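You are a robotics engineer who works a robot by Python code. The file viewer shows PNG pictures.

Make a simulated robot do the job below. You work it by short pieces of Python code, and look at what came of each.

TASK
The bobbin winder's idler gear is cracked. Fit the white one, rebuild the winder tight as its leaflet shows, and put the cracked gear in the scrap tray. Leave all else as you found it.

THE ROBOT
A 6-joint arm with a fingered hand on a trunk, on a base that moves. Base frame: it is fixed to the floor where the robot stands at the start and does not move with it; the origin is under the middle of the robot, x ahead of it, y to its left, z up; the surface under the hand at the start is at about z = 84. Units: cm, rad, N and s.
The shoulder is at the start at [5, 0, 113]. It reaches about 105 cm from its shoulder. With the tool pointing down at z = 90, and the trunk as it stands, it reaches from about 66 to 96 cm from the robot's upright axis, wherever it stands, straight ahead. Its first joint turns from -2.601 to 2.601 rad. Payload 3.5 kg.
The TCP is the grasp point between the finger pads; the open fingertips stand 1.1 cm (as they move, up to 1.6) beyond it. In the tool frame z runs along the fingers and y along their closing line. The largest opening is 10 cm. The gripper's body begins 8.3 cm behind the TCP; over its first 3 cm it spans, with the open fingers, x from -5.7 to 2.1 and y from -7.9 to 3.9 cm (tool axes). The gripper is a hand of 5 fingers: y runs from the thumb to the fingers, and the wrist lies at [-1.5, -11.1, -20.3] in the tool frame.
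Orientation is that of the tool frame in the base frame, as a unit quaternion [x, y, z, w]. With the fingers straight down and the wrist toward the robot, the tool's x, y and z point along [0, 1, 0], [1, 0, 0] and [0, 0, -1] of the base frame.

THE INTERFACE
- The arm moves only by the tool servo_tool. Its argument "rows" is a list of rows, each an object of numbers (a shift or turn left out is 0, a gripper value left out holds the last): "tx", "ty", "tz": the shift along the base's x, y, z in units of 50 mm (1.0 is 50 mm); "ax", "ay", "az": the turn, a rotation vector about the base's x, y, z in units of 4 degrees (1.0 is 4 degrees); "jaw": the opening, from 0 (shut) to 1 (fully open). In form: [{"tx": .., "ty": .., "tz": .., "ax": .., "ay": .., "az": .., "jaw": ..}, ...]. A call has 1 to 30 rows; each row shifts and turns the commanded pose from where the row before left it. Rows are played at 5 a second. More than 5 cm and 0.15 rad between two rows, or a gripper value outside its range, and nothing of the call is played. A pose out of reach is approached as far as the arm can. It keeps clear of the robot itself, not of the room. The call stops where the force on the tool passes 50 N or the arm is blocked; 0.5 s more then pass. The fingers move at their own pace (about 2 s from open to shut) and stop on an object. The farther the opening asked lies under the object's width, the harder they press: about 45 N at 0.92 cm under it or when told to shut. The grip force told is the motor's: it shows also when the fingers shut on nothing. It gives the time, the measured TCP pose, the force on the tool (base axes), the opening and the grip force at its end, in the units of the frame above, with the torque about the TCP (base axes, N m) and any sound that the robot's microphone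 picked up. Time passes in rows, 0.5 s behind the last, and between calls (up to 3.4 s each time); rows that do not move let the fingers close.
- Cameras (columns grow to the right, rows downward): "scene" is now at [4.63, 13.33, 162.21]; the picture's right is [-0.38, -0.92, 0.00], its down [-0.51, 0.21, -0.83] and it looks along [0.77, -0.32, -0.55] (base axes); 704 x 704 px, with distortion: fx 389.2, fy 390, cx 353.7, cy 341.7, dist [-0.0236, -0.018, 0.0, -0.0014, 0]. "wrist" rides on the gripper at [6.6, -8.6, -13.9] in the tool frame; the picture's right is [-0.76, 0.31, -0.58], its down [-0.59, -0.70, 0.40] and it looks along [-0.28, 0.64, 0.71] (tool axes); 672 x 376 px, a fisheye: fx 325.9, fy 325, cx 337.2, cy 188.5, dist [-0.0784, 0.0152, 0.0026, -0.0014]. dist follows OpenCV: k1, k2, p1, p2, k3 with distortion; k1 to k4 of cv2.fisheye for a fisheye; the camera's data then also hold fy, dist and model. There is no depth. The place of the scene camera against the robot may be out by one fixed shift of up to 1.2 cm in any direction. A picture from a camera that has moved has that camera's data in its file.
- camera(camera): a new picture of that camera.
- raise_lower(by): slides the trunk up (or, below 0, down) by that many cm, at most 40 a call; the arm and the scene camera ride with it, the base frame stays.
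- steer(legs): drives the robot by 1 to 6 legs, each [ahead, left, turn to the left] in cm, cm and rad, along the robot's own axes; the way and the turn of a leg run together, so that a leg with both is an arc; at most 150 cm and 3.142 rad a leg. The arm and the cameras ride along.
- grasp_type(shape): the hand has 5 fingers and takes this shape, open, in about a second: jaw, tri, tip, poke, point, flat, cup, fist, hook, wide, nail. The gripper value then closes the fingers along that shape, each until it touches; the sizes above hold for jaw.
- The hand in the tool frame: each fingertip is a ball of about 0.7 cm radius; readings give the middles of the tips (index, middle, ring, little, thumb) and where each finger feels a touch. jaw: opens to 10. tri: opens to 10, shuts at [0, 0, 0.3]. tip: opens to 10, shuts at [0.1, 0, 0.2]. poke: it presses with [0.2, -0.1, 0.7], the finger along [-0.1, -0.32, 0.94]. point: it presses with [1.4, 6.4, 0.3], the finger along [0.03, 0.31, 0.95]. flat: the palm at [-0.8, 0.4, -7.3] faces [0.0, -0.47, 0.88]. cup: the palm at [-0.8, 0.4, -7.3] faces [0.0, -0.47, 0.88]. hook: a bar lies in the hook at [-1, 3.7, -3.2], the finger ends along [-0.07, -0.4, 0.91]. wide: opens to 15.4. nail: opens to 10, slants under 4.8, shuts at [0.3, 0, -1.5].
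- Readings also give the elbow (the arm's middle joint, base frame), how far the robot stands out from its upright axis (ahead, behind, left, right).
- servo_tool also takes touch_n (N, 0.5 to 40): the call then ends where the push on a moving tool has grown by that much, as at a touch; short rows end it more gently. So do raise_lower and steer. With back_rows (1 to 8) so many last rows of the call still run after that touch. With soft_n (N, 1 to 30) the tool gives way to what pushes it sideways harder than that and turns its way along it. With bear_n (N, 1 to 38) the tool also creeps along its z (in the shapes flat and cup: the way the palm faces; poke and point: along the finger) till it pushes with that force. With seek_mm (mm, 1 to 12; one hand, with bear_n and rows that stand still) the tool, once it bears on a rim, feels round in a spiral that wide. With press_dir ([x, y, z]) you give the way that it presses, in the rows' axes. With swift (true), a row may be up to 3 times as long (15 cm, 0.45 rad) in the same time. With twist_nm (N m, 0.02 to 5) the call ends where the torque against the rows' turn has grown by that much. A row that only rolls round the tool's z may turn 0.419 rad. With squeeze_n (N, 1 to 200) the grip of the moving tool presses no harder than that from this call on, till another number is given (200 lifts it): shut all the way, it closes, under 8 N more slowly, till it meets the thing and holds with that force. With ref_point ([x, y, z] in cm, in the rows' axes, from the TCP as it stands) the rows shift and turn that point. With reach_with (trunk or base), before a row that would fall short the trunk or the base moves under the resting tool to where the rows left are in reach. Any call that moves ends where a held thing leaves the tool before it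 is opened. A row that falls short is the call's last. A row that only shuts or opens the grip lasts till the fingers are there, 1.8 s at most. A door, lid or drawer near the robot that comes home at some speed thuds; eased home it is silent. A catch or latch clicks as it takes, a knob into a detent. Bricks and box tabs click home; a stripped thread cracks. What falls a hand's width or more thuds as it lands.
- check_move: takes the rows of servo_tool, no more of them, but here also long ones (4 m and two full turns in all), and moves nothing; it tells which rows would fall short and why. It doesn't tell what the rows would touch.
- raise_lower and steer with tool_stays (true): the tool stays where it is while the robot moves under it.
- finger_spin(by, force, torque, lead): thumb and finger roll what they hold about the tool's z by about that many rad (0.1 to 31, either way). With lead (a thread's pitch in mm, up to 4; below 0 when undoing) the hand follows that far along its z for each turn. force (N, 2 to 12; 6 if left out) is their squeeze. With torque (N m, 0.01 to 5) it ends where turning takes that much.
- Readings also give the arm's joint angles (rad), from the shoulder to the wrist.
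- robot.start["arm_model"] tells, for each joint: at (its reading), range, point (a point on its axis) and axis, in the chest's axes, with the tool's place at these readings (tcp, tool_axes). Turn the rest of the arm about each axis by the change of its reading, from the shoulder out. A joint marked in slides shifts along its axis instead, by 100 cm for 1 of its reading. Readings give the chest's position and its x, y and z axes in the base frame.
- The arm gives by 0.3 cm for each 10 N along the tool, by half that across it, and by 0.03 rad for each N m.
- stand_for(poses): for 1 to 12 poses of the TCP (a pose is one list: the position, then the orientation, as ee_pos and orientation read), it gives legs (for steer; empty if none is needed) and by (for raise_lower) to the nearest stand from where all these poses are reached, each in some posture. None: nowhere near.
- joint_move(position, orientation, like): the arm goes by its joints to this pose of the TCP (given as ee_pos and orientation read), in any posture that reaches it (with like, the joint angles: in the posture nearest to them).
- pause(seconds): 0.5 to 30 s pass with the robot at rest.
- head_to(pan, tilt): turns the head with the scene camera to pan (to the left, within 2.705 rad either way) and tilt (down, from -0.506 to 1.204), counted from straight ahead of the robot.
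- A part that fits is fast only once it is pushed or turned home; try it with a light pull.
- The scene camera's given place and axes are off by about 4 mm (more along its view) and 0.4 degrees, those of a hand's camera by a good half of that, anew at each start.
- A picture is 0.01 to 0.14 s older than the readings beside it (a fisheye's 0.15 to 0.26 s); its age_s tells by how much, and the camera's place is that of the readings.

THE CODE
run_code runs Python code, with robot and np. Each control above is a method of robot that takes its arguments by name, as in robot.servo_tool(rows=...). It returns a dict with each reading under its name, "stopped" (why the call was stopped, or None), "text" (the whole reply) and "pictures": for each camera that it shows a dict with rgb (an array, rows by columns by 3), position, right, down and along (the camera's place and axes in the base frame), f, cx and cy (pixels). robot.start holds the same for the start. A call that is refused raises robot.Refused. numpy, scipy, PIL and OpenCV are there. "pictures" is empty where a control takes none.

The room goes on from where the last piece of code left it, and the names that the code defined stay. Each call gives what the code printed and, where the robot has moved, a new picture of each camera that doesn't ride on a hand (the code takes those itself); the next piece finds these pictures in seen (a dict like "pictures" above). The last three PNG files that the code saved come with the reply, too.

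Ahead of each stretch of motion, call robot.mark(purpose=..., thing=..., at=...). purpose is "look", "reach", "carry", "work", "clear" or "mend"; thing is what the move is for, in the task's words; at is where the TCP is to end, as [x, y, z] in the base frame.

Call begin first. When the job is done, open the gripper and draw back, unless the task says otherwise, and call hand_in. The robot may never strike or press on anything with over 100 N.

Request:
begin()

```text
The code runs in /workdir/runs/start0.
time: 0.0
ee_pos: [72.87, 14.12, 115.72]
orientation: [0.707, 0.707, -0.001, 0.001]
force: [0.2, 0.7, 0.2]
wrist_torque: [0.0, -0.02, -0.01]
finger_gap: 10.0
grip_force: 0.1
shape: jaw
fingertips: [[0.57, 5.52, 0.03], [-1.03, 5.65, 0.44], [-2.83, 5.77, 0.09], [-4.33, 5.36, -2.14], [-0.01, -5.76, 0.26]]
joint angles: [-0.218, 1.946, 0.0, 0.145, -0.134, -1.314, 0.209]
elbow: [52.72, 10.37, 132.21]
trunk travel left (down, up): [-62.5, 8.5]
robot x, y, heading: [-0.11, 0.09, 0.002]
stands out: [79.9, 31.0, 31.0, 31.0]
chest position: [-0.08, 0.02, 112.94]
chest axes: [[1.0, 0.0, 0.0006], [0.0, 1.0, -0.0009], [-0.0006, 0.0009, 1.0]]
head pan, tilt: [-0.393, 0.586]
at 0 s; pictures: scene
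```

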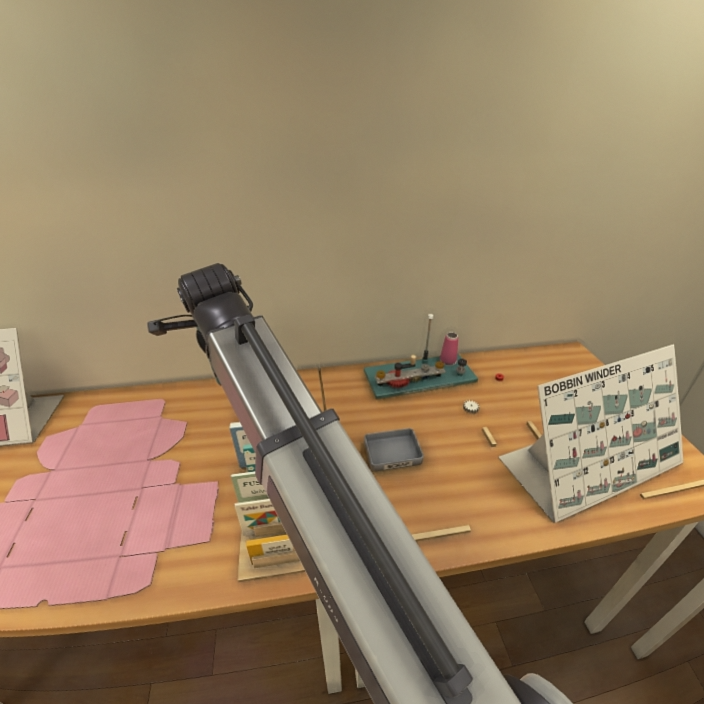

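```python
from PIL import Image
import cv2, json
print(robot.start.keys())
print(robot.start['arm_model'])
p=robot.start['pictures']['scene']
print({k:v for k,v in p.items() if k!='rgb'})
def crop(p,box,s,name):
    im=Image.fromarray(p['rgb']).crop(box)
    im=im.resize((int(im.width*s),int(im.height*s)),Image.LANCZOS); im.save(name)
crop(p,(340,300,560,480),5,'a.png')
crop(p,(490,330,704,530),5,'b.png')
w=robot.camera(camera='wrist')
print(w['text'])
pw=w['pictures']['wrist']
print({k:v for k,v in pw.items() if k!='rgb'})
Image.fromarray(pw['rgb']).save('c.png')
```

```text
dict_keys(['stopped', 'text', 'time', 'ee_pos', 'orientation', 'force', 'wrist_torque', 'finger_gap', 'grip_force', 'shape', 'fingertips', 'joint angles', 'elbow', 'trunk travel left (down, up)', 'robot x, y, heading', 'stands out', 'chest position', 'chest axes', 'head pan, tilt', 'pictures', 'arm_model'])
{'at': [-0.21747, 1.94604, 0.0, 0.14521, -0.13456, -1.31388, 0.20892], 'range': [[-2.56563, 2.56563], [0.66323, 2.40855], [0.0, 0.0], [0.0, 0.33161], [-2.86234, 2.86234], [-2.00713, 2.00713], [-3.00197, 3.00197]], 'point': [[5.06, -0.09, -12.97], [5.06, -0.11, 0.03], [37.78, 7.11, 13.21], [52.79, 10.42, 19.26], [52.79, 10.42, 19.26], [61.88, 12.42, 22.92], [65.79, 12.42, 17.73]], 'axis': [[-0.0006, 0.0009, -1.0], [0.2157, -0.9765, -0.001], [0.0, 0.0, 0.0], [0.9087, 0.2003, 0.3662], [0.9087, 0.2003, 0.3662], [0.1658, -0.9784, 0.1238], [0.6014, 0.0008, -0.7989]], 'slides': [False, False, False, True, False, False, False], 'tcp': [72.99, 13.94, 2.63], 'tool_axes': [[-0.0001, 1.0, 0.0009], [1.0, 0.0001, -0.0005], [-0.0005, 0.0009, -1.0]]}
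{'position': array([  4.63,  13.33, 162.21]), 'right': array([-3.825e-01, -9.240e-01,  7.000e-04]), 'down': array([-0.5113,  0.211 , -0.8331]), 'along': array([ 0.7696, -0.319 , -0.5531]), 'f': 389.2, 'cx': 353.7, 'cy': 341.7, 'fy': 390.0, 'dist': array([-0.0236, -0.018 ,  0.    , -0.0014,  0.    ]), 'model': 'radial', 'age_s': 0.035}
taken
{'position': array([ 64.36,  20.73, 129.6 ]), 'right': array([ 0.3056, -0.7568,  0.5779]), 'down': array([-0.7032, -0.5886, -0.399 ]), 'along': array([ 0.642 , -0.2844, -0.712 ]), 'f': 325.9, 'cx': 337.2, 'cy': 188.5, 'fy': 325.0, 'dist': array([-0.0784,  0.0152,  0.0026, -0.0014]), 'model': 'fisheye', 'age_s': 0.187}
at 0 s; pictures: a.png, b.png, c.png
```

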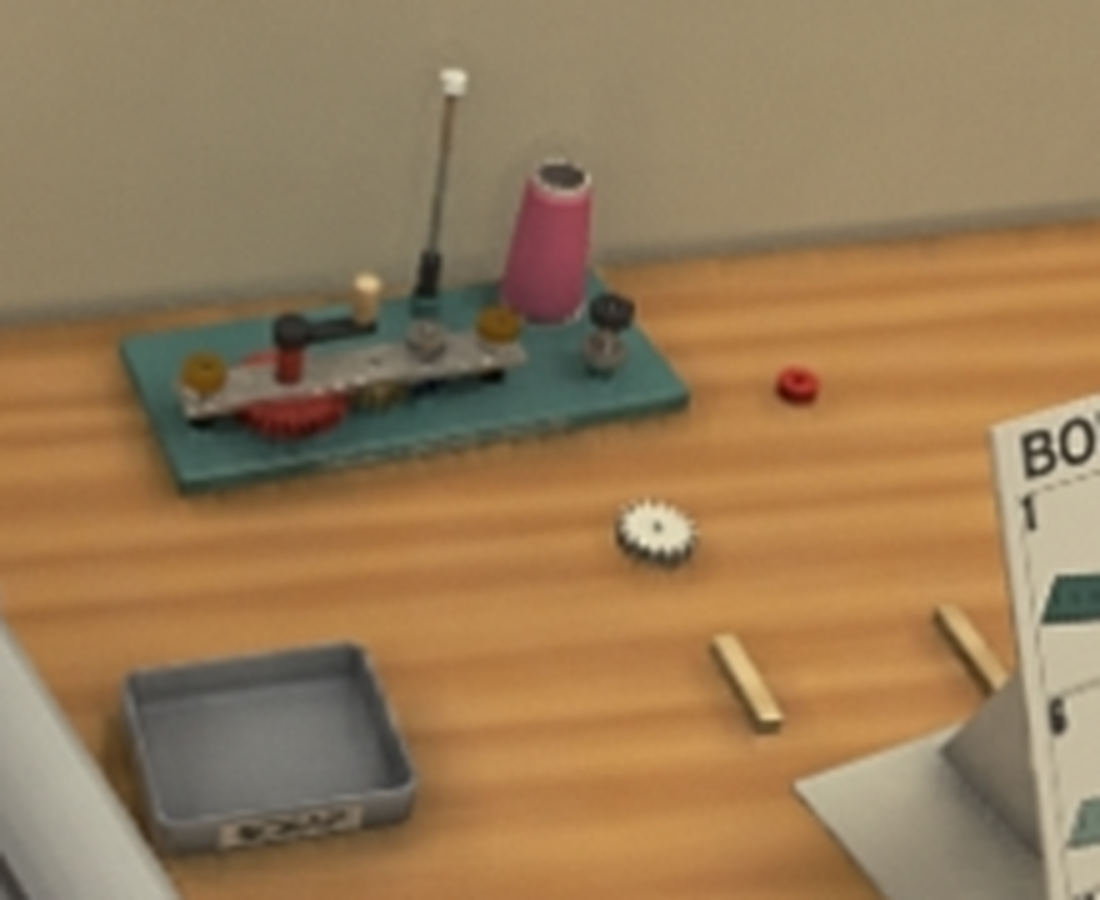

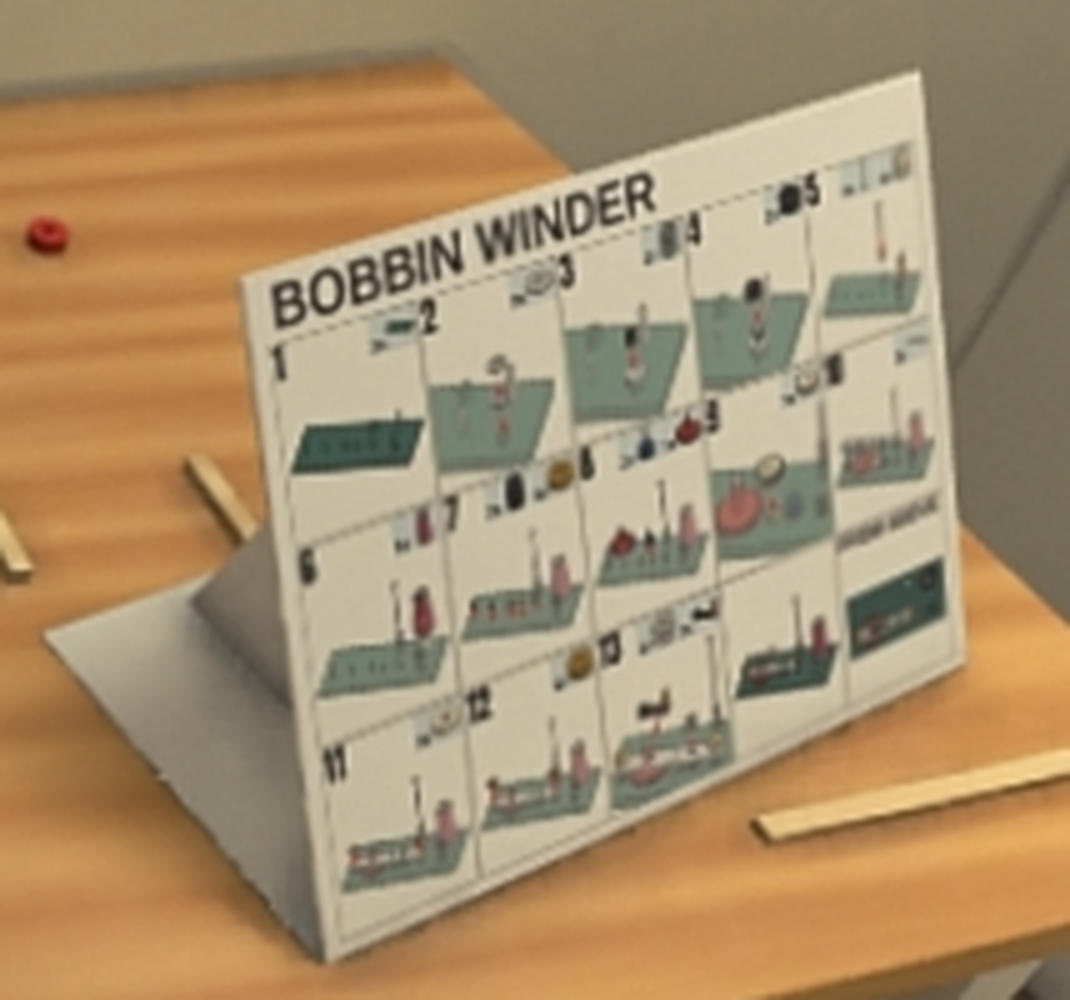

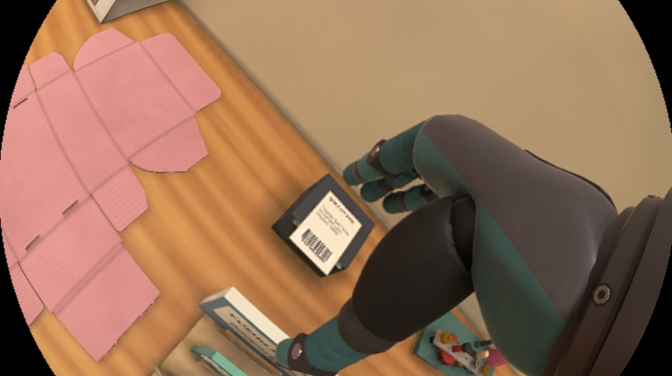

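```python
from scipy.spatial.transform import Rotation as Rot
np.set_printoptions(precision=2,suppress=True,linewidth=150)
def Kof(p): return np.array([[p['f'],0,p['cx']],[0,p['fy'],p['cy']],[0,0,1.]])
def Rof(p): return np.array([p['right'],p['down'],p['along']],float)
def ray(p,u,v):
    pt=np.array([[[u,v]]],float)
    if p['model']=='fisheye': n=cv2.fisheye.undistortPoints(pt,Kof(p),np.array(p['dist'],float))[0,0]
    else: n=cv2.undistortPoints(pt,Kof(p),np.array(p['dist'],float))[0,0]
    d=Rof(p).T@np.array([n[0],n[1],1]); return d/np.linalg.norm(d)
def hit(p,u,v,z):
    d=ray(p,u,v); o=np.array(p['position']); return o+d*(z-o[2])/d[2]
def proj(p,X):
    X=np.atleast_2d(np.array(X,float)); c=(Rof(p)@(X-np.array(p['position'])).T).T
    if p['model']=='fisheye': r=cv2.fisheye.projectPoints(c.reshape(1,-1,3),np.zeros(3),np.zeros(3),Kof(p),np.array(p['dist'],float))[0]
    else: r=cv2.projectPoints(c,np.zeros(3),np.zeros(3),Kof(p),np.array(p['dist'],float))[0]
    return r.reshape(-1,2)
def tri(obs):
    A=np.zeros((3,3));b=np.zeros(3)
    for p,u,v in obs:
        d=ray(p,u,v);M=np.eye(3)-np.outer(d,d);A+=M;b+=M@np.array(p['position'])
    X=np.linalg.solve(A,b)
    return X,[proj(p,X)[0]-[u,v] for p,u,v in obs]
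p0=p
for n,(u,v) in dict(bFL=(376.5,398.5),bFR=(477.5,381.5),bBL=(364.5,370),bBR=(459,354),white=(471,407),red=(499.5,377.5),trayFL=(372,470),trayFR=(423,463),trayBL=(365,441),stick1=(489,436),stick2=(533,428),leafL=(555,522),leafR=(683,463),foot=(499,457),tblFR=(700,515),tblF=(400,580),tblF0=(100,625),tblBR=(580,340),tblB=(250,380),stick3a=(642,496),stick4=(470,528),stick4b=(415,537),rackFL=(238,579),rackFR=(303,570)).items():
    print(n,hit(p0,u,v,84))
```

```text
bFL [ 82.63 -26.38  84.  ]
bFR [ 77.55 -59.28  84.  ]
bBL [ 96.65 -28.65  84.  ]
bBR [ 92.34 -62.7   84.  ]
white [ 68.72 -50.25  84.  ]
red [ 76.46 -67.11  84.  ]
trayFL [ 59.68 -14.36  84.  ]
trayFR [ 56.72 -26.92  84.  ]
trayBL [ 68.79 -16.52  84.  ]
stick1 [ 57.57 -47.85  84.  ]
stick2 [ 55.18 -60.96  84.  ]
leafL [ 31.72 -45.18  84.  ]
leafR [ 30.13 -87.95  84.  ]
foot [ 50.85 -45.65  84.  ]
tblFR [ 18.85 -76.94  84.  ]
tblF [34.41 -8.65 84.  ]
tblF0 [46.97 44.23 84.  ]
tblBR [  82.49 -109.78   84.  ]
tblB [105.76   6.95  84.  ]
stick3a [ 28.16 -69.02  84.  ]
stick4 [ 37.97 -27.34  84.  ]
stick4b [ 40.81 -15.55  84.  ]
rackFL [46.32 19.87 84.  ]
rackFR [43.3   7.88 84.  ]
at 0 s; pictures: none, as the robot has not moved
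```

```python
def avg(cam,n=8):
    ps=[robot.camera(camera=cam)['pictures'][cam] for i in range(n)]
    q=dict(ps[-1]); q['rgbf']=np.mean([x['rgb'].astype(float) for x in ps],0); q['rgb']=np.clip(q['rgbf']+.5,0,255).astype(np.uint8); return q
s0=avg('scene',12)
def sharp(im,sig,a):
    im=im.astype(np.float32); return np.clip(im+a*(im-cv2.GaussianBlur(im,(0,0),sig)),0,255).astype(np.uint8)
src=np.float32([[538.5,384.5],[673.5,344],[683,462.5],[555,522]])
W,H=1500,1050
M=cv2.getPerspectiveTransform(src,np.float32([[0,0],[W,0],[W,H],[0,H]]))
o=cv2.warpPerspective(s0['rgbf'].astype(np.float32),M,(W,H),flags=cv2.INTER_LANCZOS4)
Image.fromarray(sharp(o,8,1.0)).save('a.png')
im=cv2.resize(s0['rgbf'][305:420,355:510].astype(np.float32),None,fx=9,fy=9,interpolation=cv2.INTER_LANCZOS4)
Image.fromarray(sharp(im,8,1.0)).save('b.png')
for n,(u,v) in dict(l1=(595,632),l2=(640,657),l3=(334,693)).items(): print(n,hit(p0,u,v,0))
for z in (100,105,110,115): print(z,hit(p0,538.5,384.5,z),hit(p0,673.5,344,z),hit(p0,431,316,z))
```

```text
l1 [ 21.09 -88.67  -0.  ]
l2 [  7.48 -96.99   0.  ]
l3 [42.72  4.19  0.  ]
100 [ 55.73 -57.88 100.  ] [  54.01 -109.43  100.  ] [ 95.48 -51.23 100.  ]
105 [ 51.63 -52.16 105.  ] [ 50.04 -99.56 105.  ] [ 88.18 -46.04 105.  ]
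110 [ 47.52 -46.44 110.  ] [ 46.07 -89.69 110.  ] [ 80.88 -40.85 110.  ]
115 [ 43.41 -40.71 115.  ] [ 42.1  -79.83 115.  ] [ 73.57 -35.67 115.  ]
at 0 s; pictures: a.png, b.png
```

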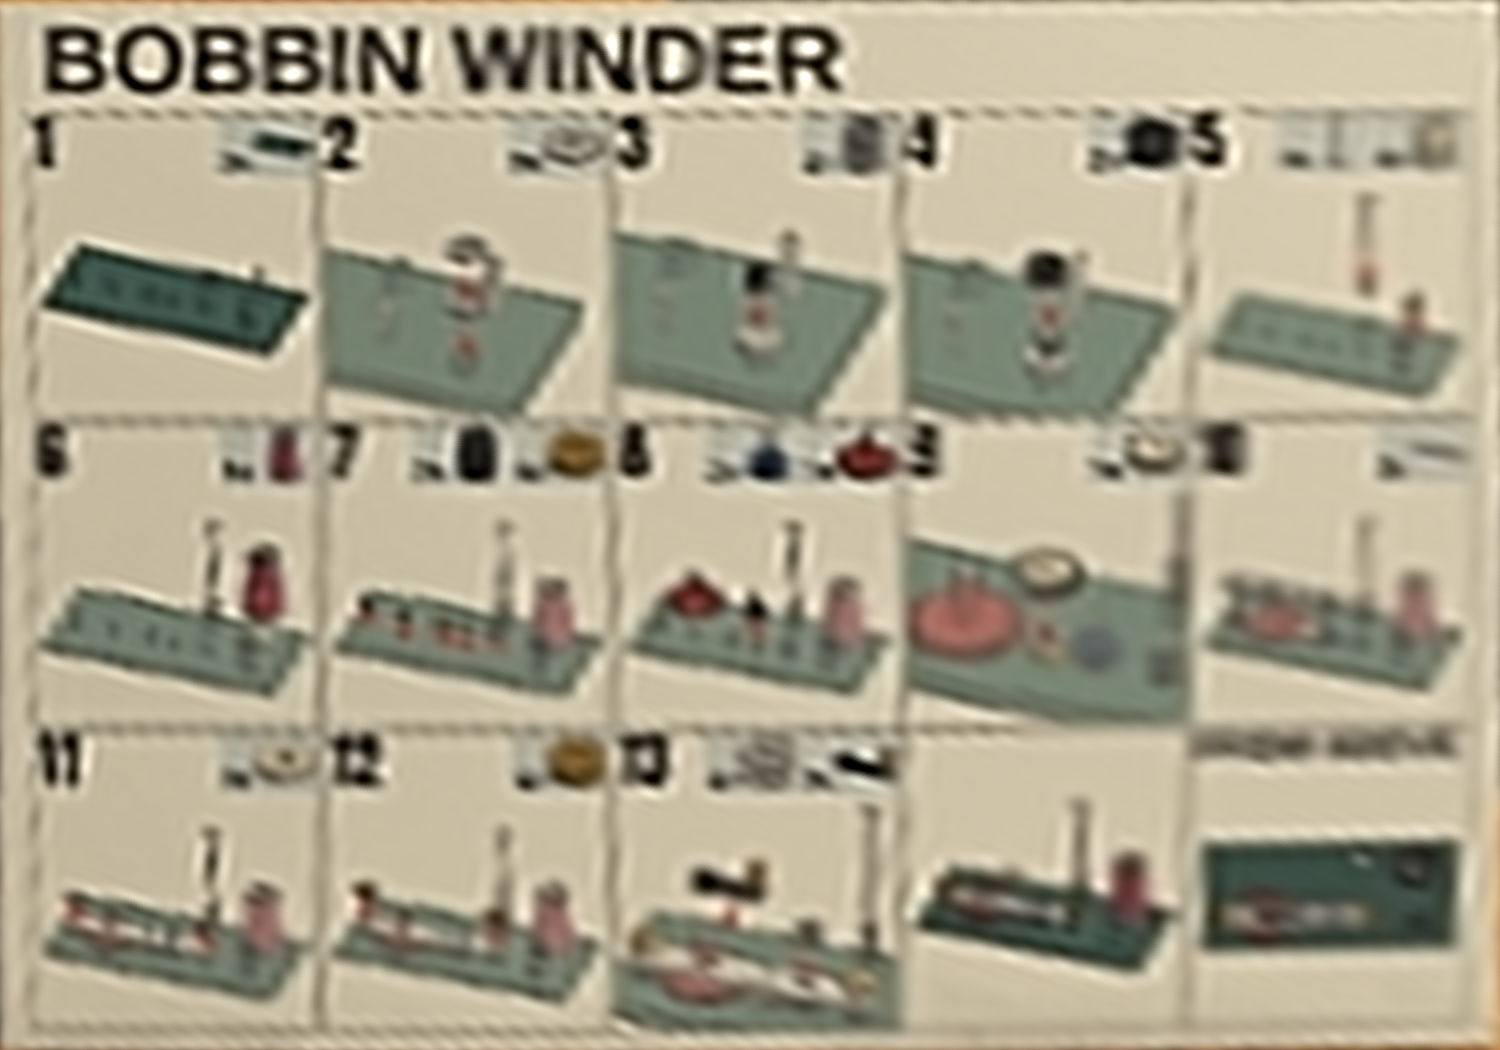

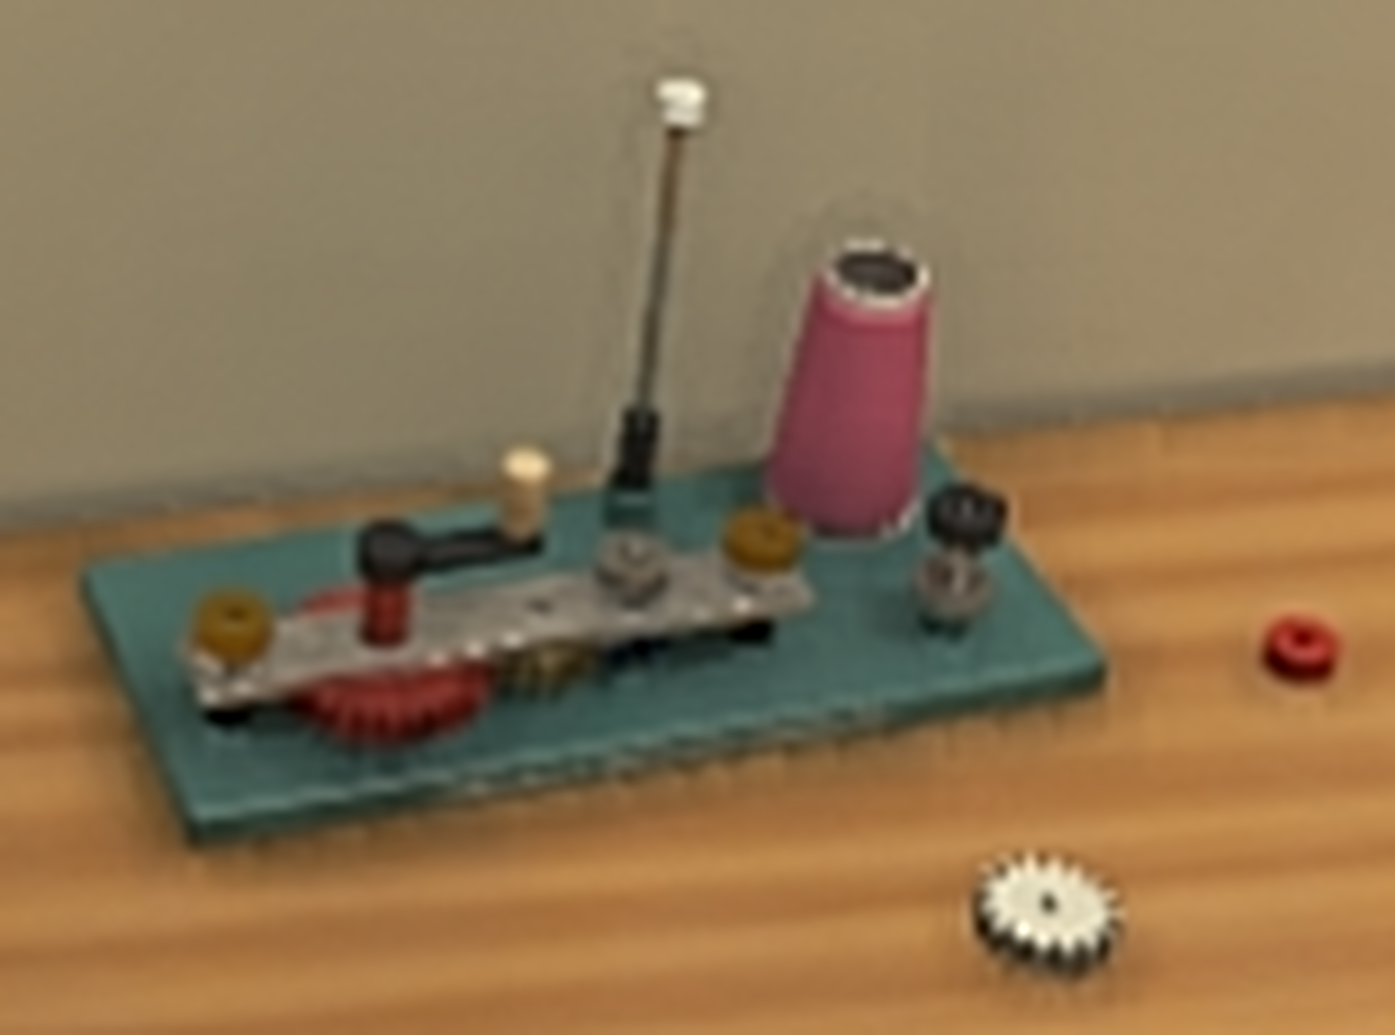

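```python
def px(x,y): return (355+(x+.5)/9-.5,305+(y+.5)/9-.5)
nn=np.array([0.974,-0.225]);tt=np.array([0.225,0.974])
for n,(x,y,z) in dict(nutL=(233,612,89.5),nutR=(765,530,89.5),hole=(540,604,88),redbase=(385,632,88),bob=(632,555,89.5),rod=(630,515,85.3),cone=(845,505,85.3),ten=(943,620,85.3),FL=(197,822,85.3),FR=(1103,660,85.3),BL=(80,572,85.3),BR=(940,440,85.3),white=(1049,903,85)).items():
    X=hit(p0,*px(x,y),z); print(n,X,X[:2]@nn,X[:2]@tt)
for z in (100,102,104,106): print(hit(p0,*px(682,90),z))
print(robot.stand_for(poses=[[82,-32,90,.707,.707,0,0],[80,-50,90,.707,.707,0,0],[62,-22,90,.707,.707,0,0]])['text'])
```

```text
nutL [ 87.19 -29.64  89.5 ] 91.59022210045957 -9.254937322716417
nutR [ 84.25 -48.71  89.5 ] 93.02101141246699 -28.485276907683257
hole [ 85.25 -40.48  88.  ] 92.14079080414878 -20.24740482185891
redbase [ 85.92 -34.83  88.  ] 91.52627387545006 -14.59181611061574
bob [ 84.79 -43.69  89.5 ] 92.41100429503624 -23.47290812017422
rod [ 91.55 -48.18  85.3 ] 100.01191948553547 -26.331160378153154
cone [ 89.03 -55.9   85.3 ] 99.2901732354726 -34.41037296264904
ten [ 81.89 -55.21  85.3 ] 92.18177390371619 -35.35341715219596
FL [ 82.37 -26.19  85.3 ] 86.12263687136186 -6.97735065399205
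FR [ 77.85 -59.08  85.3 ] 89.1139815610474 -40.027622845890505
BL [ 96.16 -28.04  85.3 ] 99.97012203381804 -5.674210772551402
BR [ 91.16 -61.63  85.3 ] 102.65489902092543 -39.51262183301214
white [ 68.62 -50.    85.  ] 78.08666169321229 -33.26311213775605
[ 96.37 -51.53 100.  ]
[ 93.42 -49.45 102.  ]
[ 90.47 -47.36 104.  ]
[ 87.52 -45.28 106.  ]
legs: [[0.0, -37.5, 0.0]]
by: -10.0
at 0 s; pictures: scene
```

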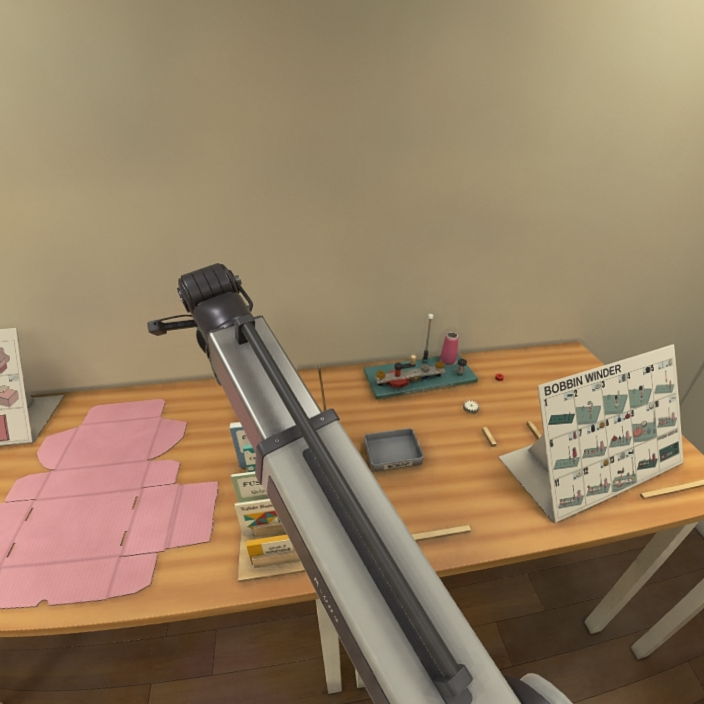

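```python
robot.mark(purpose="reach",thing="bobbin winder",at=[75,-4,115.7])
r=robot.steer(legs=[[2.5,-18,0]])
print(r['text'])
s1=avg('scene',12)
print({k:v for k,v in s1.items() if k[:3]!='rgb'})
def zoom(p,box,s,name,sh=0.8,grid=0):
    x0,y0,x1,y1=box
    src=p.get('rgbf',p['rgb']).astype(np.float32)
    M=np.array([[s,0,-x0*s],[0,s,-y0*s]],float)   # pixel (u,v) -> ((u-x0)*s,(v-y0)*s)
    im=cv2.warpAffine(src,M,(int((x1-x0)*s),int((y1-y0)*s)),flags=cv2.INTER_CUBIC)
    im=sharp(im,s*0.9,sh)
    if grid:
        for u in range(int(np.ceil(x0/grid)*grid),int(x1),grid):
            cv2.line(im,(int((u-x0)*s),0),(int((u-x0)*s),12),(255,255,0),1); cv2.putText(im,str(u),(int((u-x0)*s)+2,24),0,0.45,(255,255,0),1)
        for v in range(int(np.ceil(y0/grid)*grid),int(y1),grid):
            cv2.line(im,(0,int((v-y0)*s)),(12,int((v-y0)*s)),(255,255,0),1); cv2.putText(im,str(v),(14,int((v-y0)*s)+4),0,0.45,(255,255,0),1)
    if name: Image.fromarray(im).save(name)
    return im
zoom(s1,(290,300,470,480),7,'a.png',grid=10)
zoom(s1,(450,330,704,570),5,'b.png',grid=20)
```

```text
time: 1.8
ee_pos: [75.18, -3.9, 115.69]
orientation: [0.707, 0.708, 0.0, 0.001]
force: [0.4, -1.1, 0.0]
wrist_torque: [0.02, -0.03, 0.0]
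finger_gap: 10.0
grip_force: 0.1
shape: jaw
fingertips: [[0.57, 5.52, 0.03], [-1.03, 5.65, 0.44], [-2.83, 5.77, 0.09], [-4.33, 5.36, -2.14], [-0.01, -5.76, 0.26]]
joint angles: [-0.218, 1.946, 0.0, 0.145, -0.136, -1.314, 0.208]
elbow: [54.93, -7.7, 132.38]
trunk travel left (down, up): [-62.5, 8.5]
robot x, y, heading: [2.43, -17.76, 0.001]
stands out: [79.9, 32.3, 31.0, 31.0]
chest position: [2.37, -18.0, 113.02]
chest axes: [[1.0, 0.0018, 0.0005], [-0.0018, 1.0, -0.0007], [-0.0005, 0.0007, 1.0]]
head pan, tilt: [-0.393, 0.586]
{'position': array([  7.08,  -4.88, 162.21]), 'right': array([-0.38, -0.92,  0.  ]), 'down': array([-0.51,  0.21, -0.83]), 'along': array([ 0.77, -0.32, -0.55]), 'f': 389.2, 'cx': 353.7, 'cy': 341.7, 'fy': 390.0, 'dist': array([-0.02, -0.02,  0.  , -0.  ,  0.  ]), 'model': 'radial', 'age_s': 0.029}
at 2 s; pictures: scene, a.png, b.png
```

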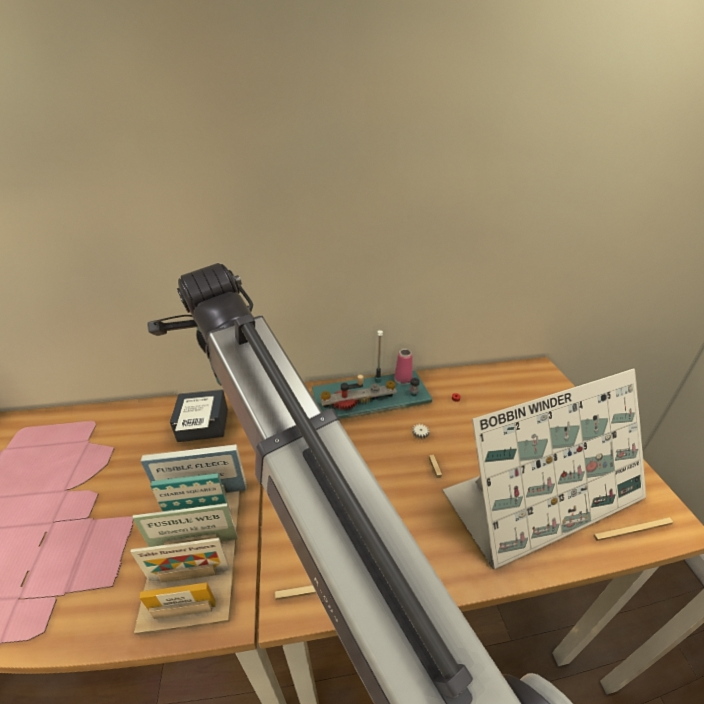

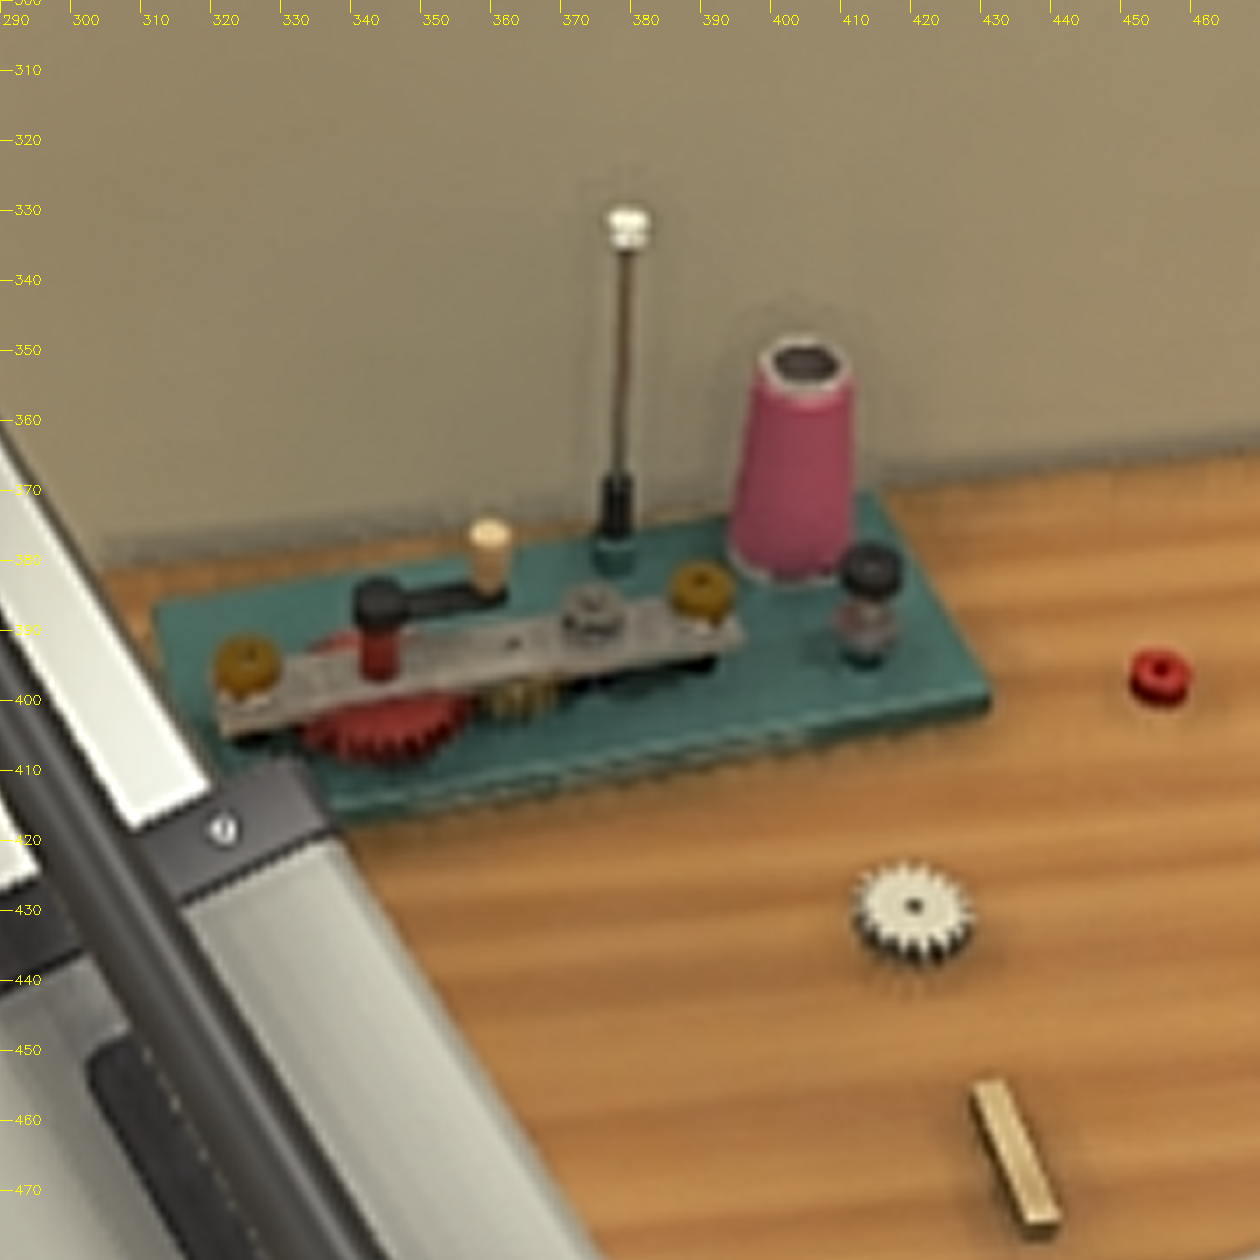

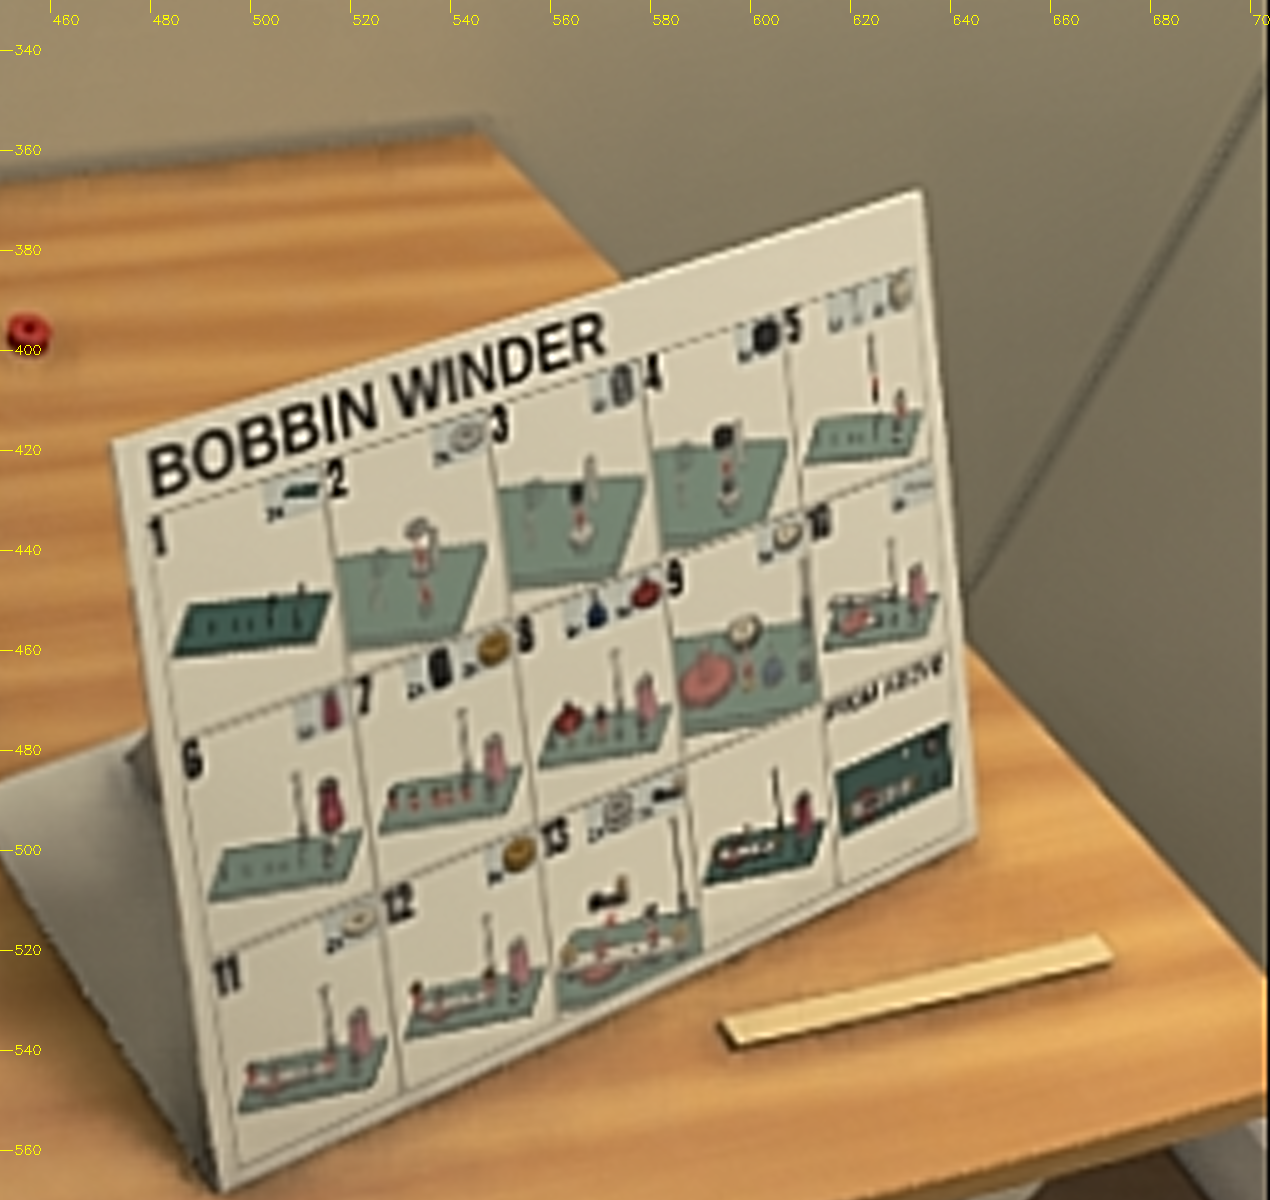

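```python
def a1(x,y): return (290+x/7,300+y/7)
def b1(x,y): return (450+x/5,330+y/5)
def b0(x,y): return (490+(x+.5)/5-.5,330+(y+.5)/5-.5)
pairs=dict(nutL=(px(233,612),a1(249,653)),nutR=(px(765,530),a1(703,581)),hole=(px(540,604),a1(514,643)),rodtop=(px(682,92),a1(628,218)),cone=(px(875,272),a1(805,363)),knob=(px(527,465),a1(490,533)),hub=(px(390,540),a1(379,594)),ten=(px(967,503),a1(872,562)),white=(px(1049,903),a1(914,905)),red=(px(1303,637),a1(1161,668)),bob=(px(632,555),a1(594,603)),FR=(px(1105,660),a1(990,692)),BL=(px(80,572),a1(152,605)),
 leafTL=(b0(241,277),b1(110,442)),leafTR=(b0(917,68),b1(921,188)),leafBL=(b0(327,965),b1(222,1192)),leafBR=(b0(967,663),b1(977,836)))
for n,(a,b) in pairs.items():
    X,e=tri([(s0,*a),(s1,*b)]); print(n,X,np.array(e).ravel())
src=np.float32([b1(110,442),b1(921,188),b1(977,836),b1(222,1192)])
M=cv2.getPerspectiveTransform(src,np.float32([[0,0],[W,0],[W,H],[0,H]]))
o=cv2.warpPerspective(s1['rgbf'].astype(np.float32),M,(W,H),flags=cv2.INTER_LANCZOS4)
Image.fromarray(sharp(o,7,0.7)).save('a.png')
w=avg('wrist',4); zoom(w,(0,0,672,376),2,'b.png')
```

```text
nutL [ 85.69 -28.87  90.79] [ 0.03  0.06 -0.05 -0.1 ]
nutR [ 82.3  -47.19  91.27] [ 0.02  0.03 -0.05 -0.06]
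hole [ 83.7  -39.45  89.41] [ 0.02  0.04 -0.05 -0.07]
rodtop [ 89.58 -46.75 104.51] [ 0.02  0.02 -0.05 -0.05]
cone [ 87.52 -54.28  96.79] [ 0.03  0.05 -0.06 -0.08]
knob [ 83.52 -38.25  95.6 ] [ 0.04  0.09 -0.07 -0.13]
hub [ 84.68 -34.02  92.96] [ 0.04  0.08 -0.06 -0.12]
ten [ 79.85 -53.53  92.21] [ 0.11  0.22 -0.14 -0.27]
white [ 67.44 -48.85  86.39] [ 0.05  0.07 -0.07 -0.11]
red [ 74.92 -65.08  86.6 ] [ 0.06  0.08 -0.08 -0.11]
bob [ 83.85 -43.05  90.28] [ 0.07  0.15 -0.1  -0.19]
FR [ 75.81 -57.23  87.3 ] [ 0.13  0.23 -0.15 -0.27]
BL [ 95.1  -27.54  86.26] [-0.05 -0.16  0.03  0.13]
leafTL [ 45.94 -44.12 111.8 ] [ 0.09  0.11 -0.1  -0.15]
leafTR [ 44.9  -86.53 111.69] [ 0.28  0.27 -0.29 -0.32]
leafBL [ 31.22 -44.23  85.13] [ 0.04  0.02 -0.03 -0.03]
leafBR [ 29.44 -84.89  86.56] [ 0.07  0.03 -0.05 -0.04]
at 2 s; pictures: a.png, b.png
```

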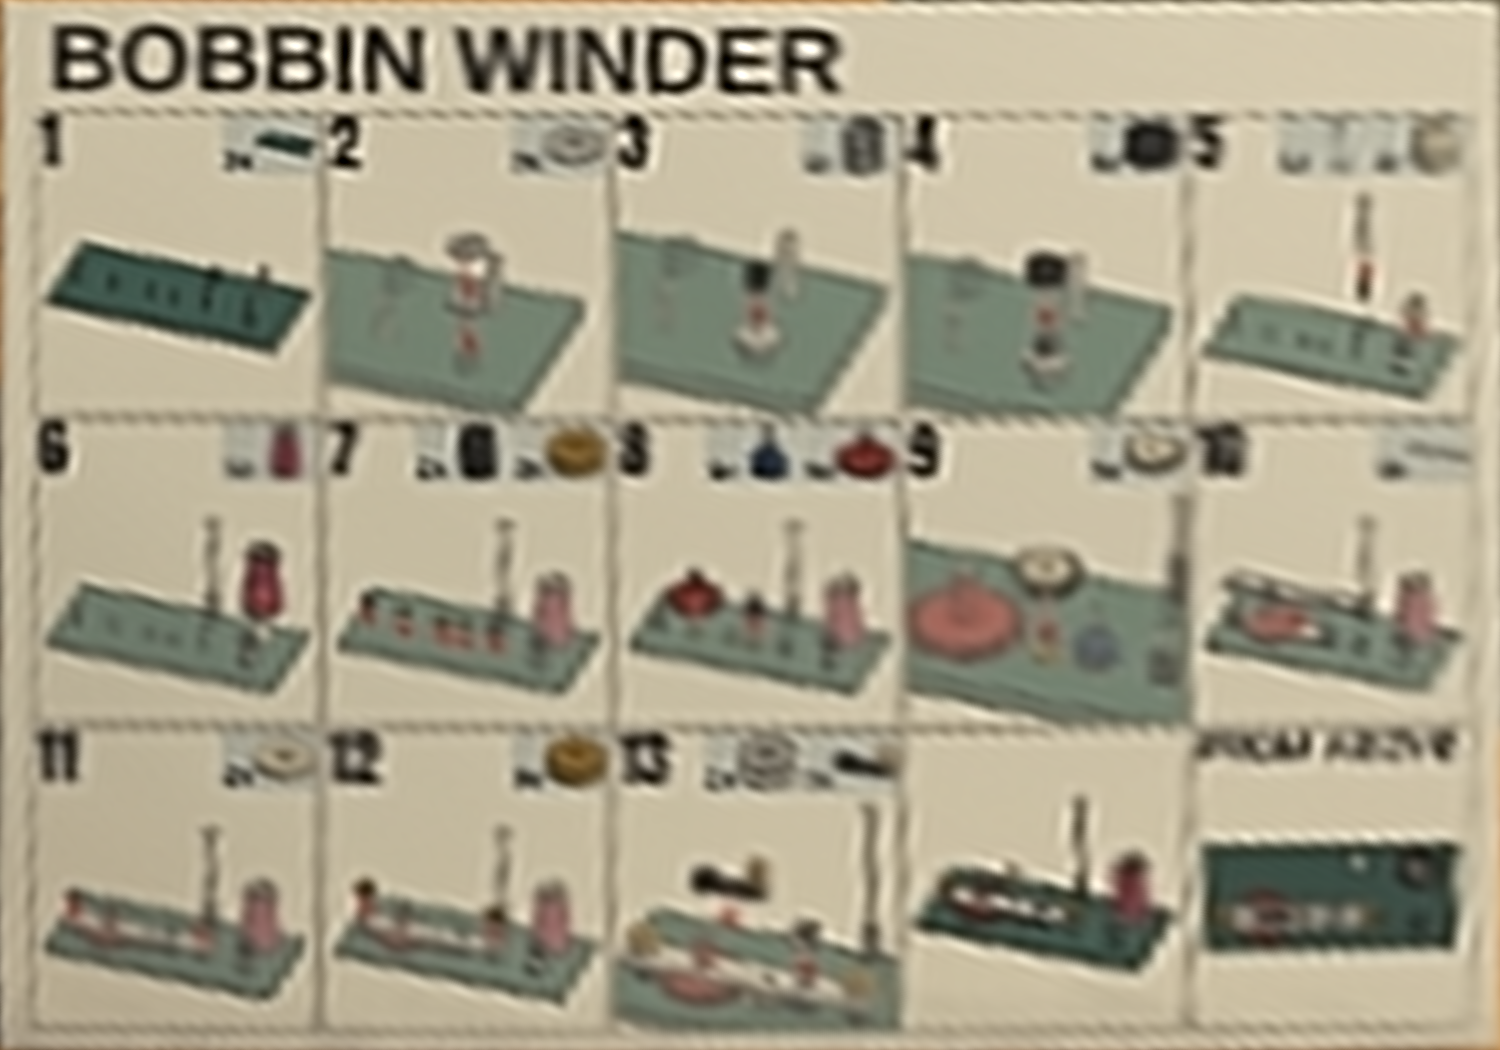

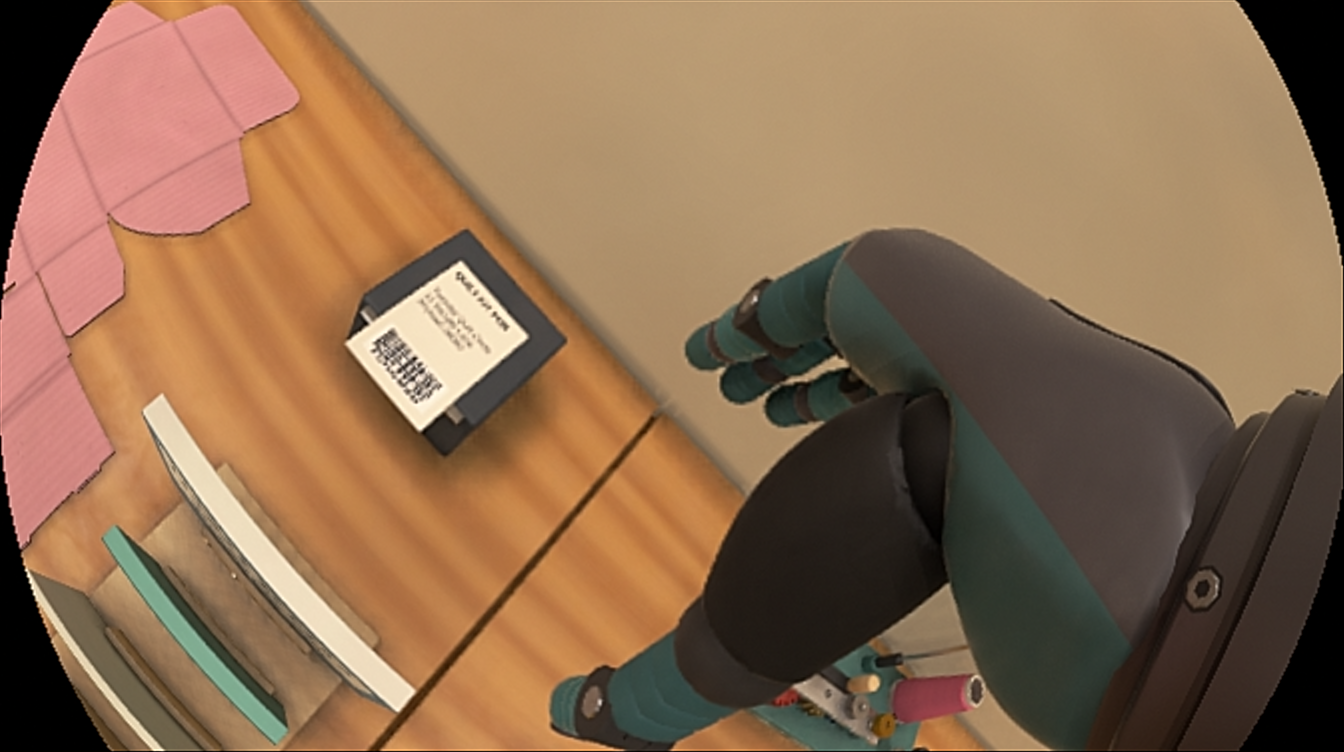

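```python
robot.mark(purpose="reach",thing="crank",at=[84,-34,100])
r=robot.grasp_type(shape='tip')
print(r['text'])
print({k:r[k] for k in ('ee_pos','orientation','fingertips','joint angles')})
w=avg('wrist',2); 
im=zoom(w,(0,0,672,376),2,None)
Rt=Rot.from_quat(r['orientation']).as_matrix()
for t in r['fingertips']:
    u,v=proj(w,np.array(r['ee_pos'])+Rt@np.array(t))[0]; cv2.circle(im,(int(u*2),int(v*2)),4,(255,0,0),-1)
Image.fromarray(im).save('b.png')
print(Rt.T@(w['position']-r['ee_pos']), Rof(w)@Rt)
```

```text
time: 2.7
ee_pos: [75.34, -3.94, 115.67]
orientation: [0.707, 0.708, 0.0, 0.001]
force: [0.1, 0.3, 1.4]
wrist_torque: [0.01, -0.01, -0.01]
finger_gap: 9.96
grip_force: 0.1
shape: tip
fingertips: [[0.16, 5.44, -0.04], [-0.92, -1.14, -3.05], [-2.39, -1.71, -3.56], [-3.52, -1.32, -4.16], [-0.01, -5.76, 0.26]]
joint angles: [-0.218, 1.946, 0.0, 0.145, -0.136, -1.314, 0.209]
elbow: [55.24, -7.51, 132.07]
trunk travel left (down, up): [-62.5, 8.5]
robot x, y, heading: [2.43, -17.71, 0.001]
stands out: [79.3, 32.3, 31.0, 31.0]
chest position: [2.46, -18.03, 112.98]
chest axes: [[1.0, 0.0017, 0.0006], [-0.0017, 1.0, -0.0009], [-0.0006, 0.0009, 1.0]]
head pan, tilt: [-0.393, 0.586]
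{'ee_pos': [75.34, -3.94, 115.67], 'orientation': [0.707, 0.708, 0.0, 0.001], 'fingertips': [[0.16, 5.44, -0.04], [-0.92, -1.14, -3.05], [-2.39, -1.71, -3.56], [-3.52, -1.32, -4.16], [-0.01, -5.76, 0.26]], 'joint angles': [-0.218, 1.946, 0.0, 0.145, -0.136, -1.314, 0.209]}
[  6.64  -8.64 -13.91] [[-0.76  0.31 -0.58]
 [-0.59 -0.7   0.4 ]
 [-0.28  0.64  0.71]]
at 3 s; pictures: scene, b.png
```

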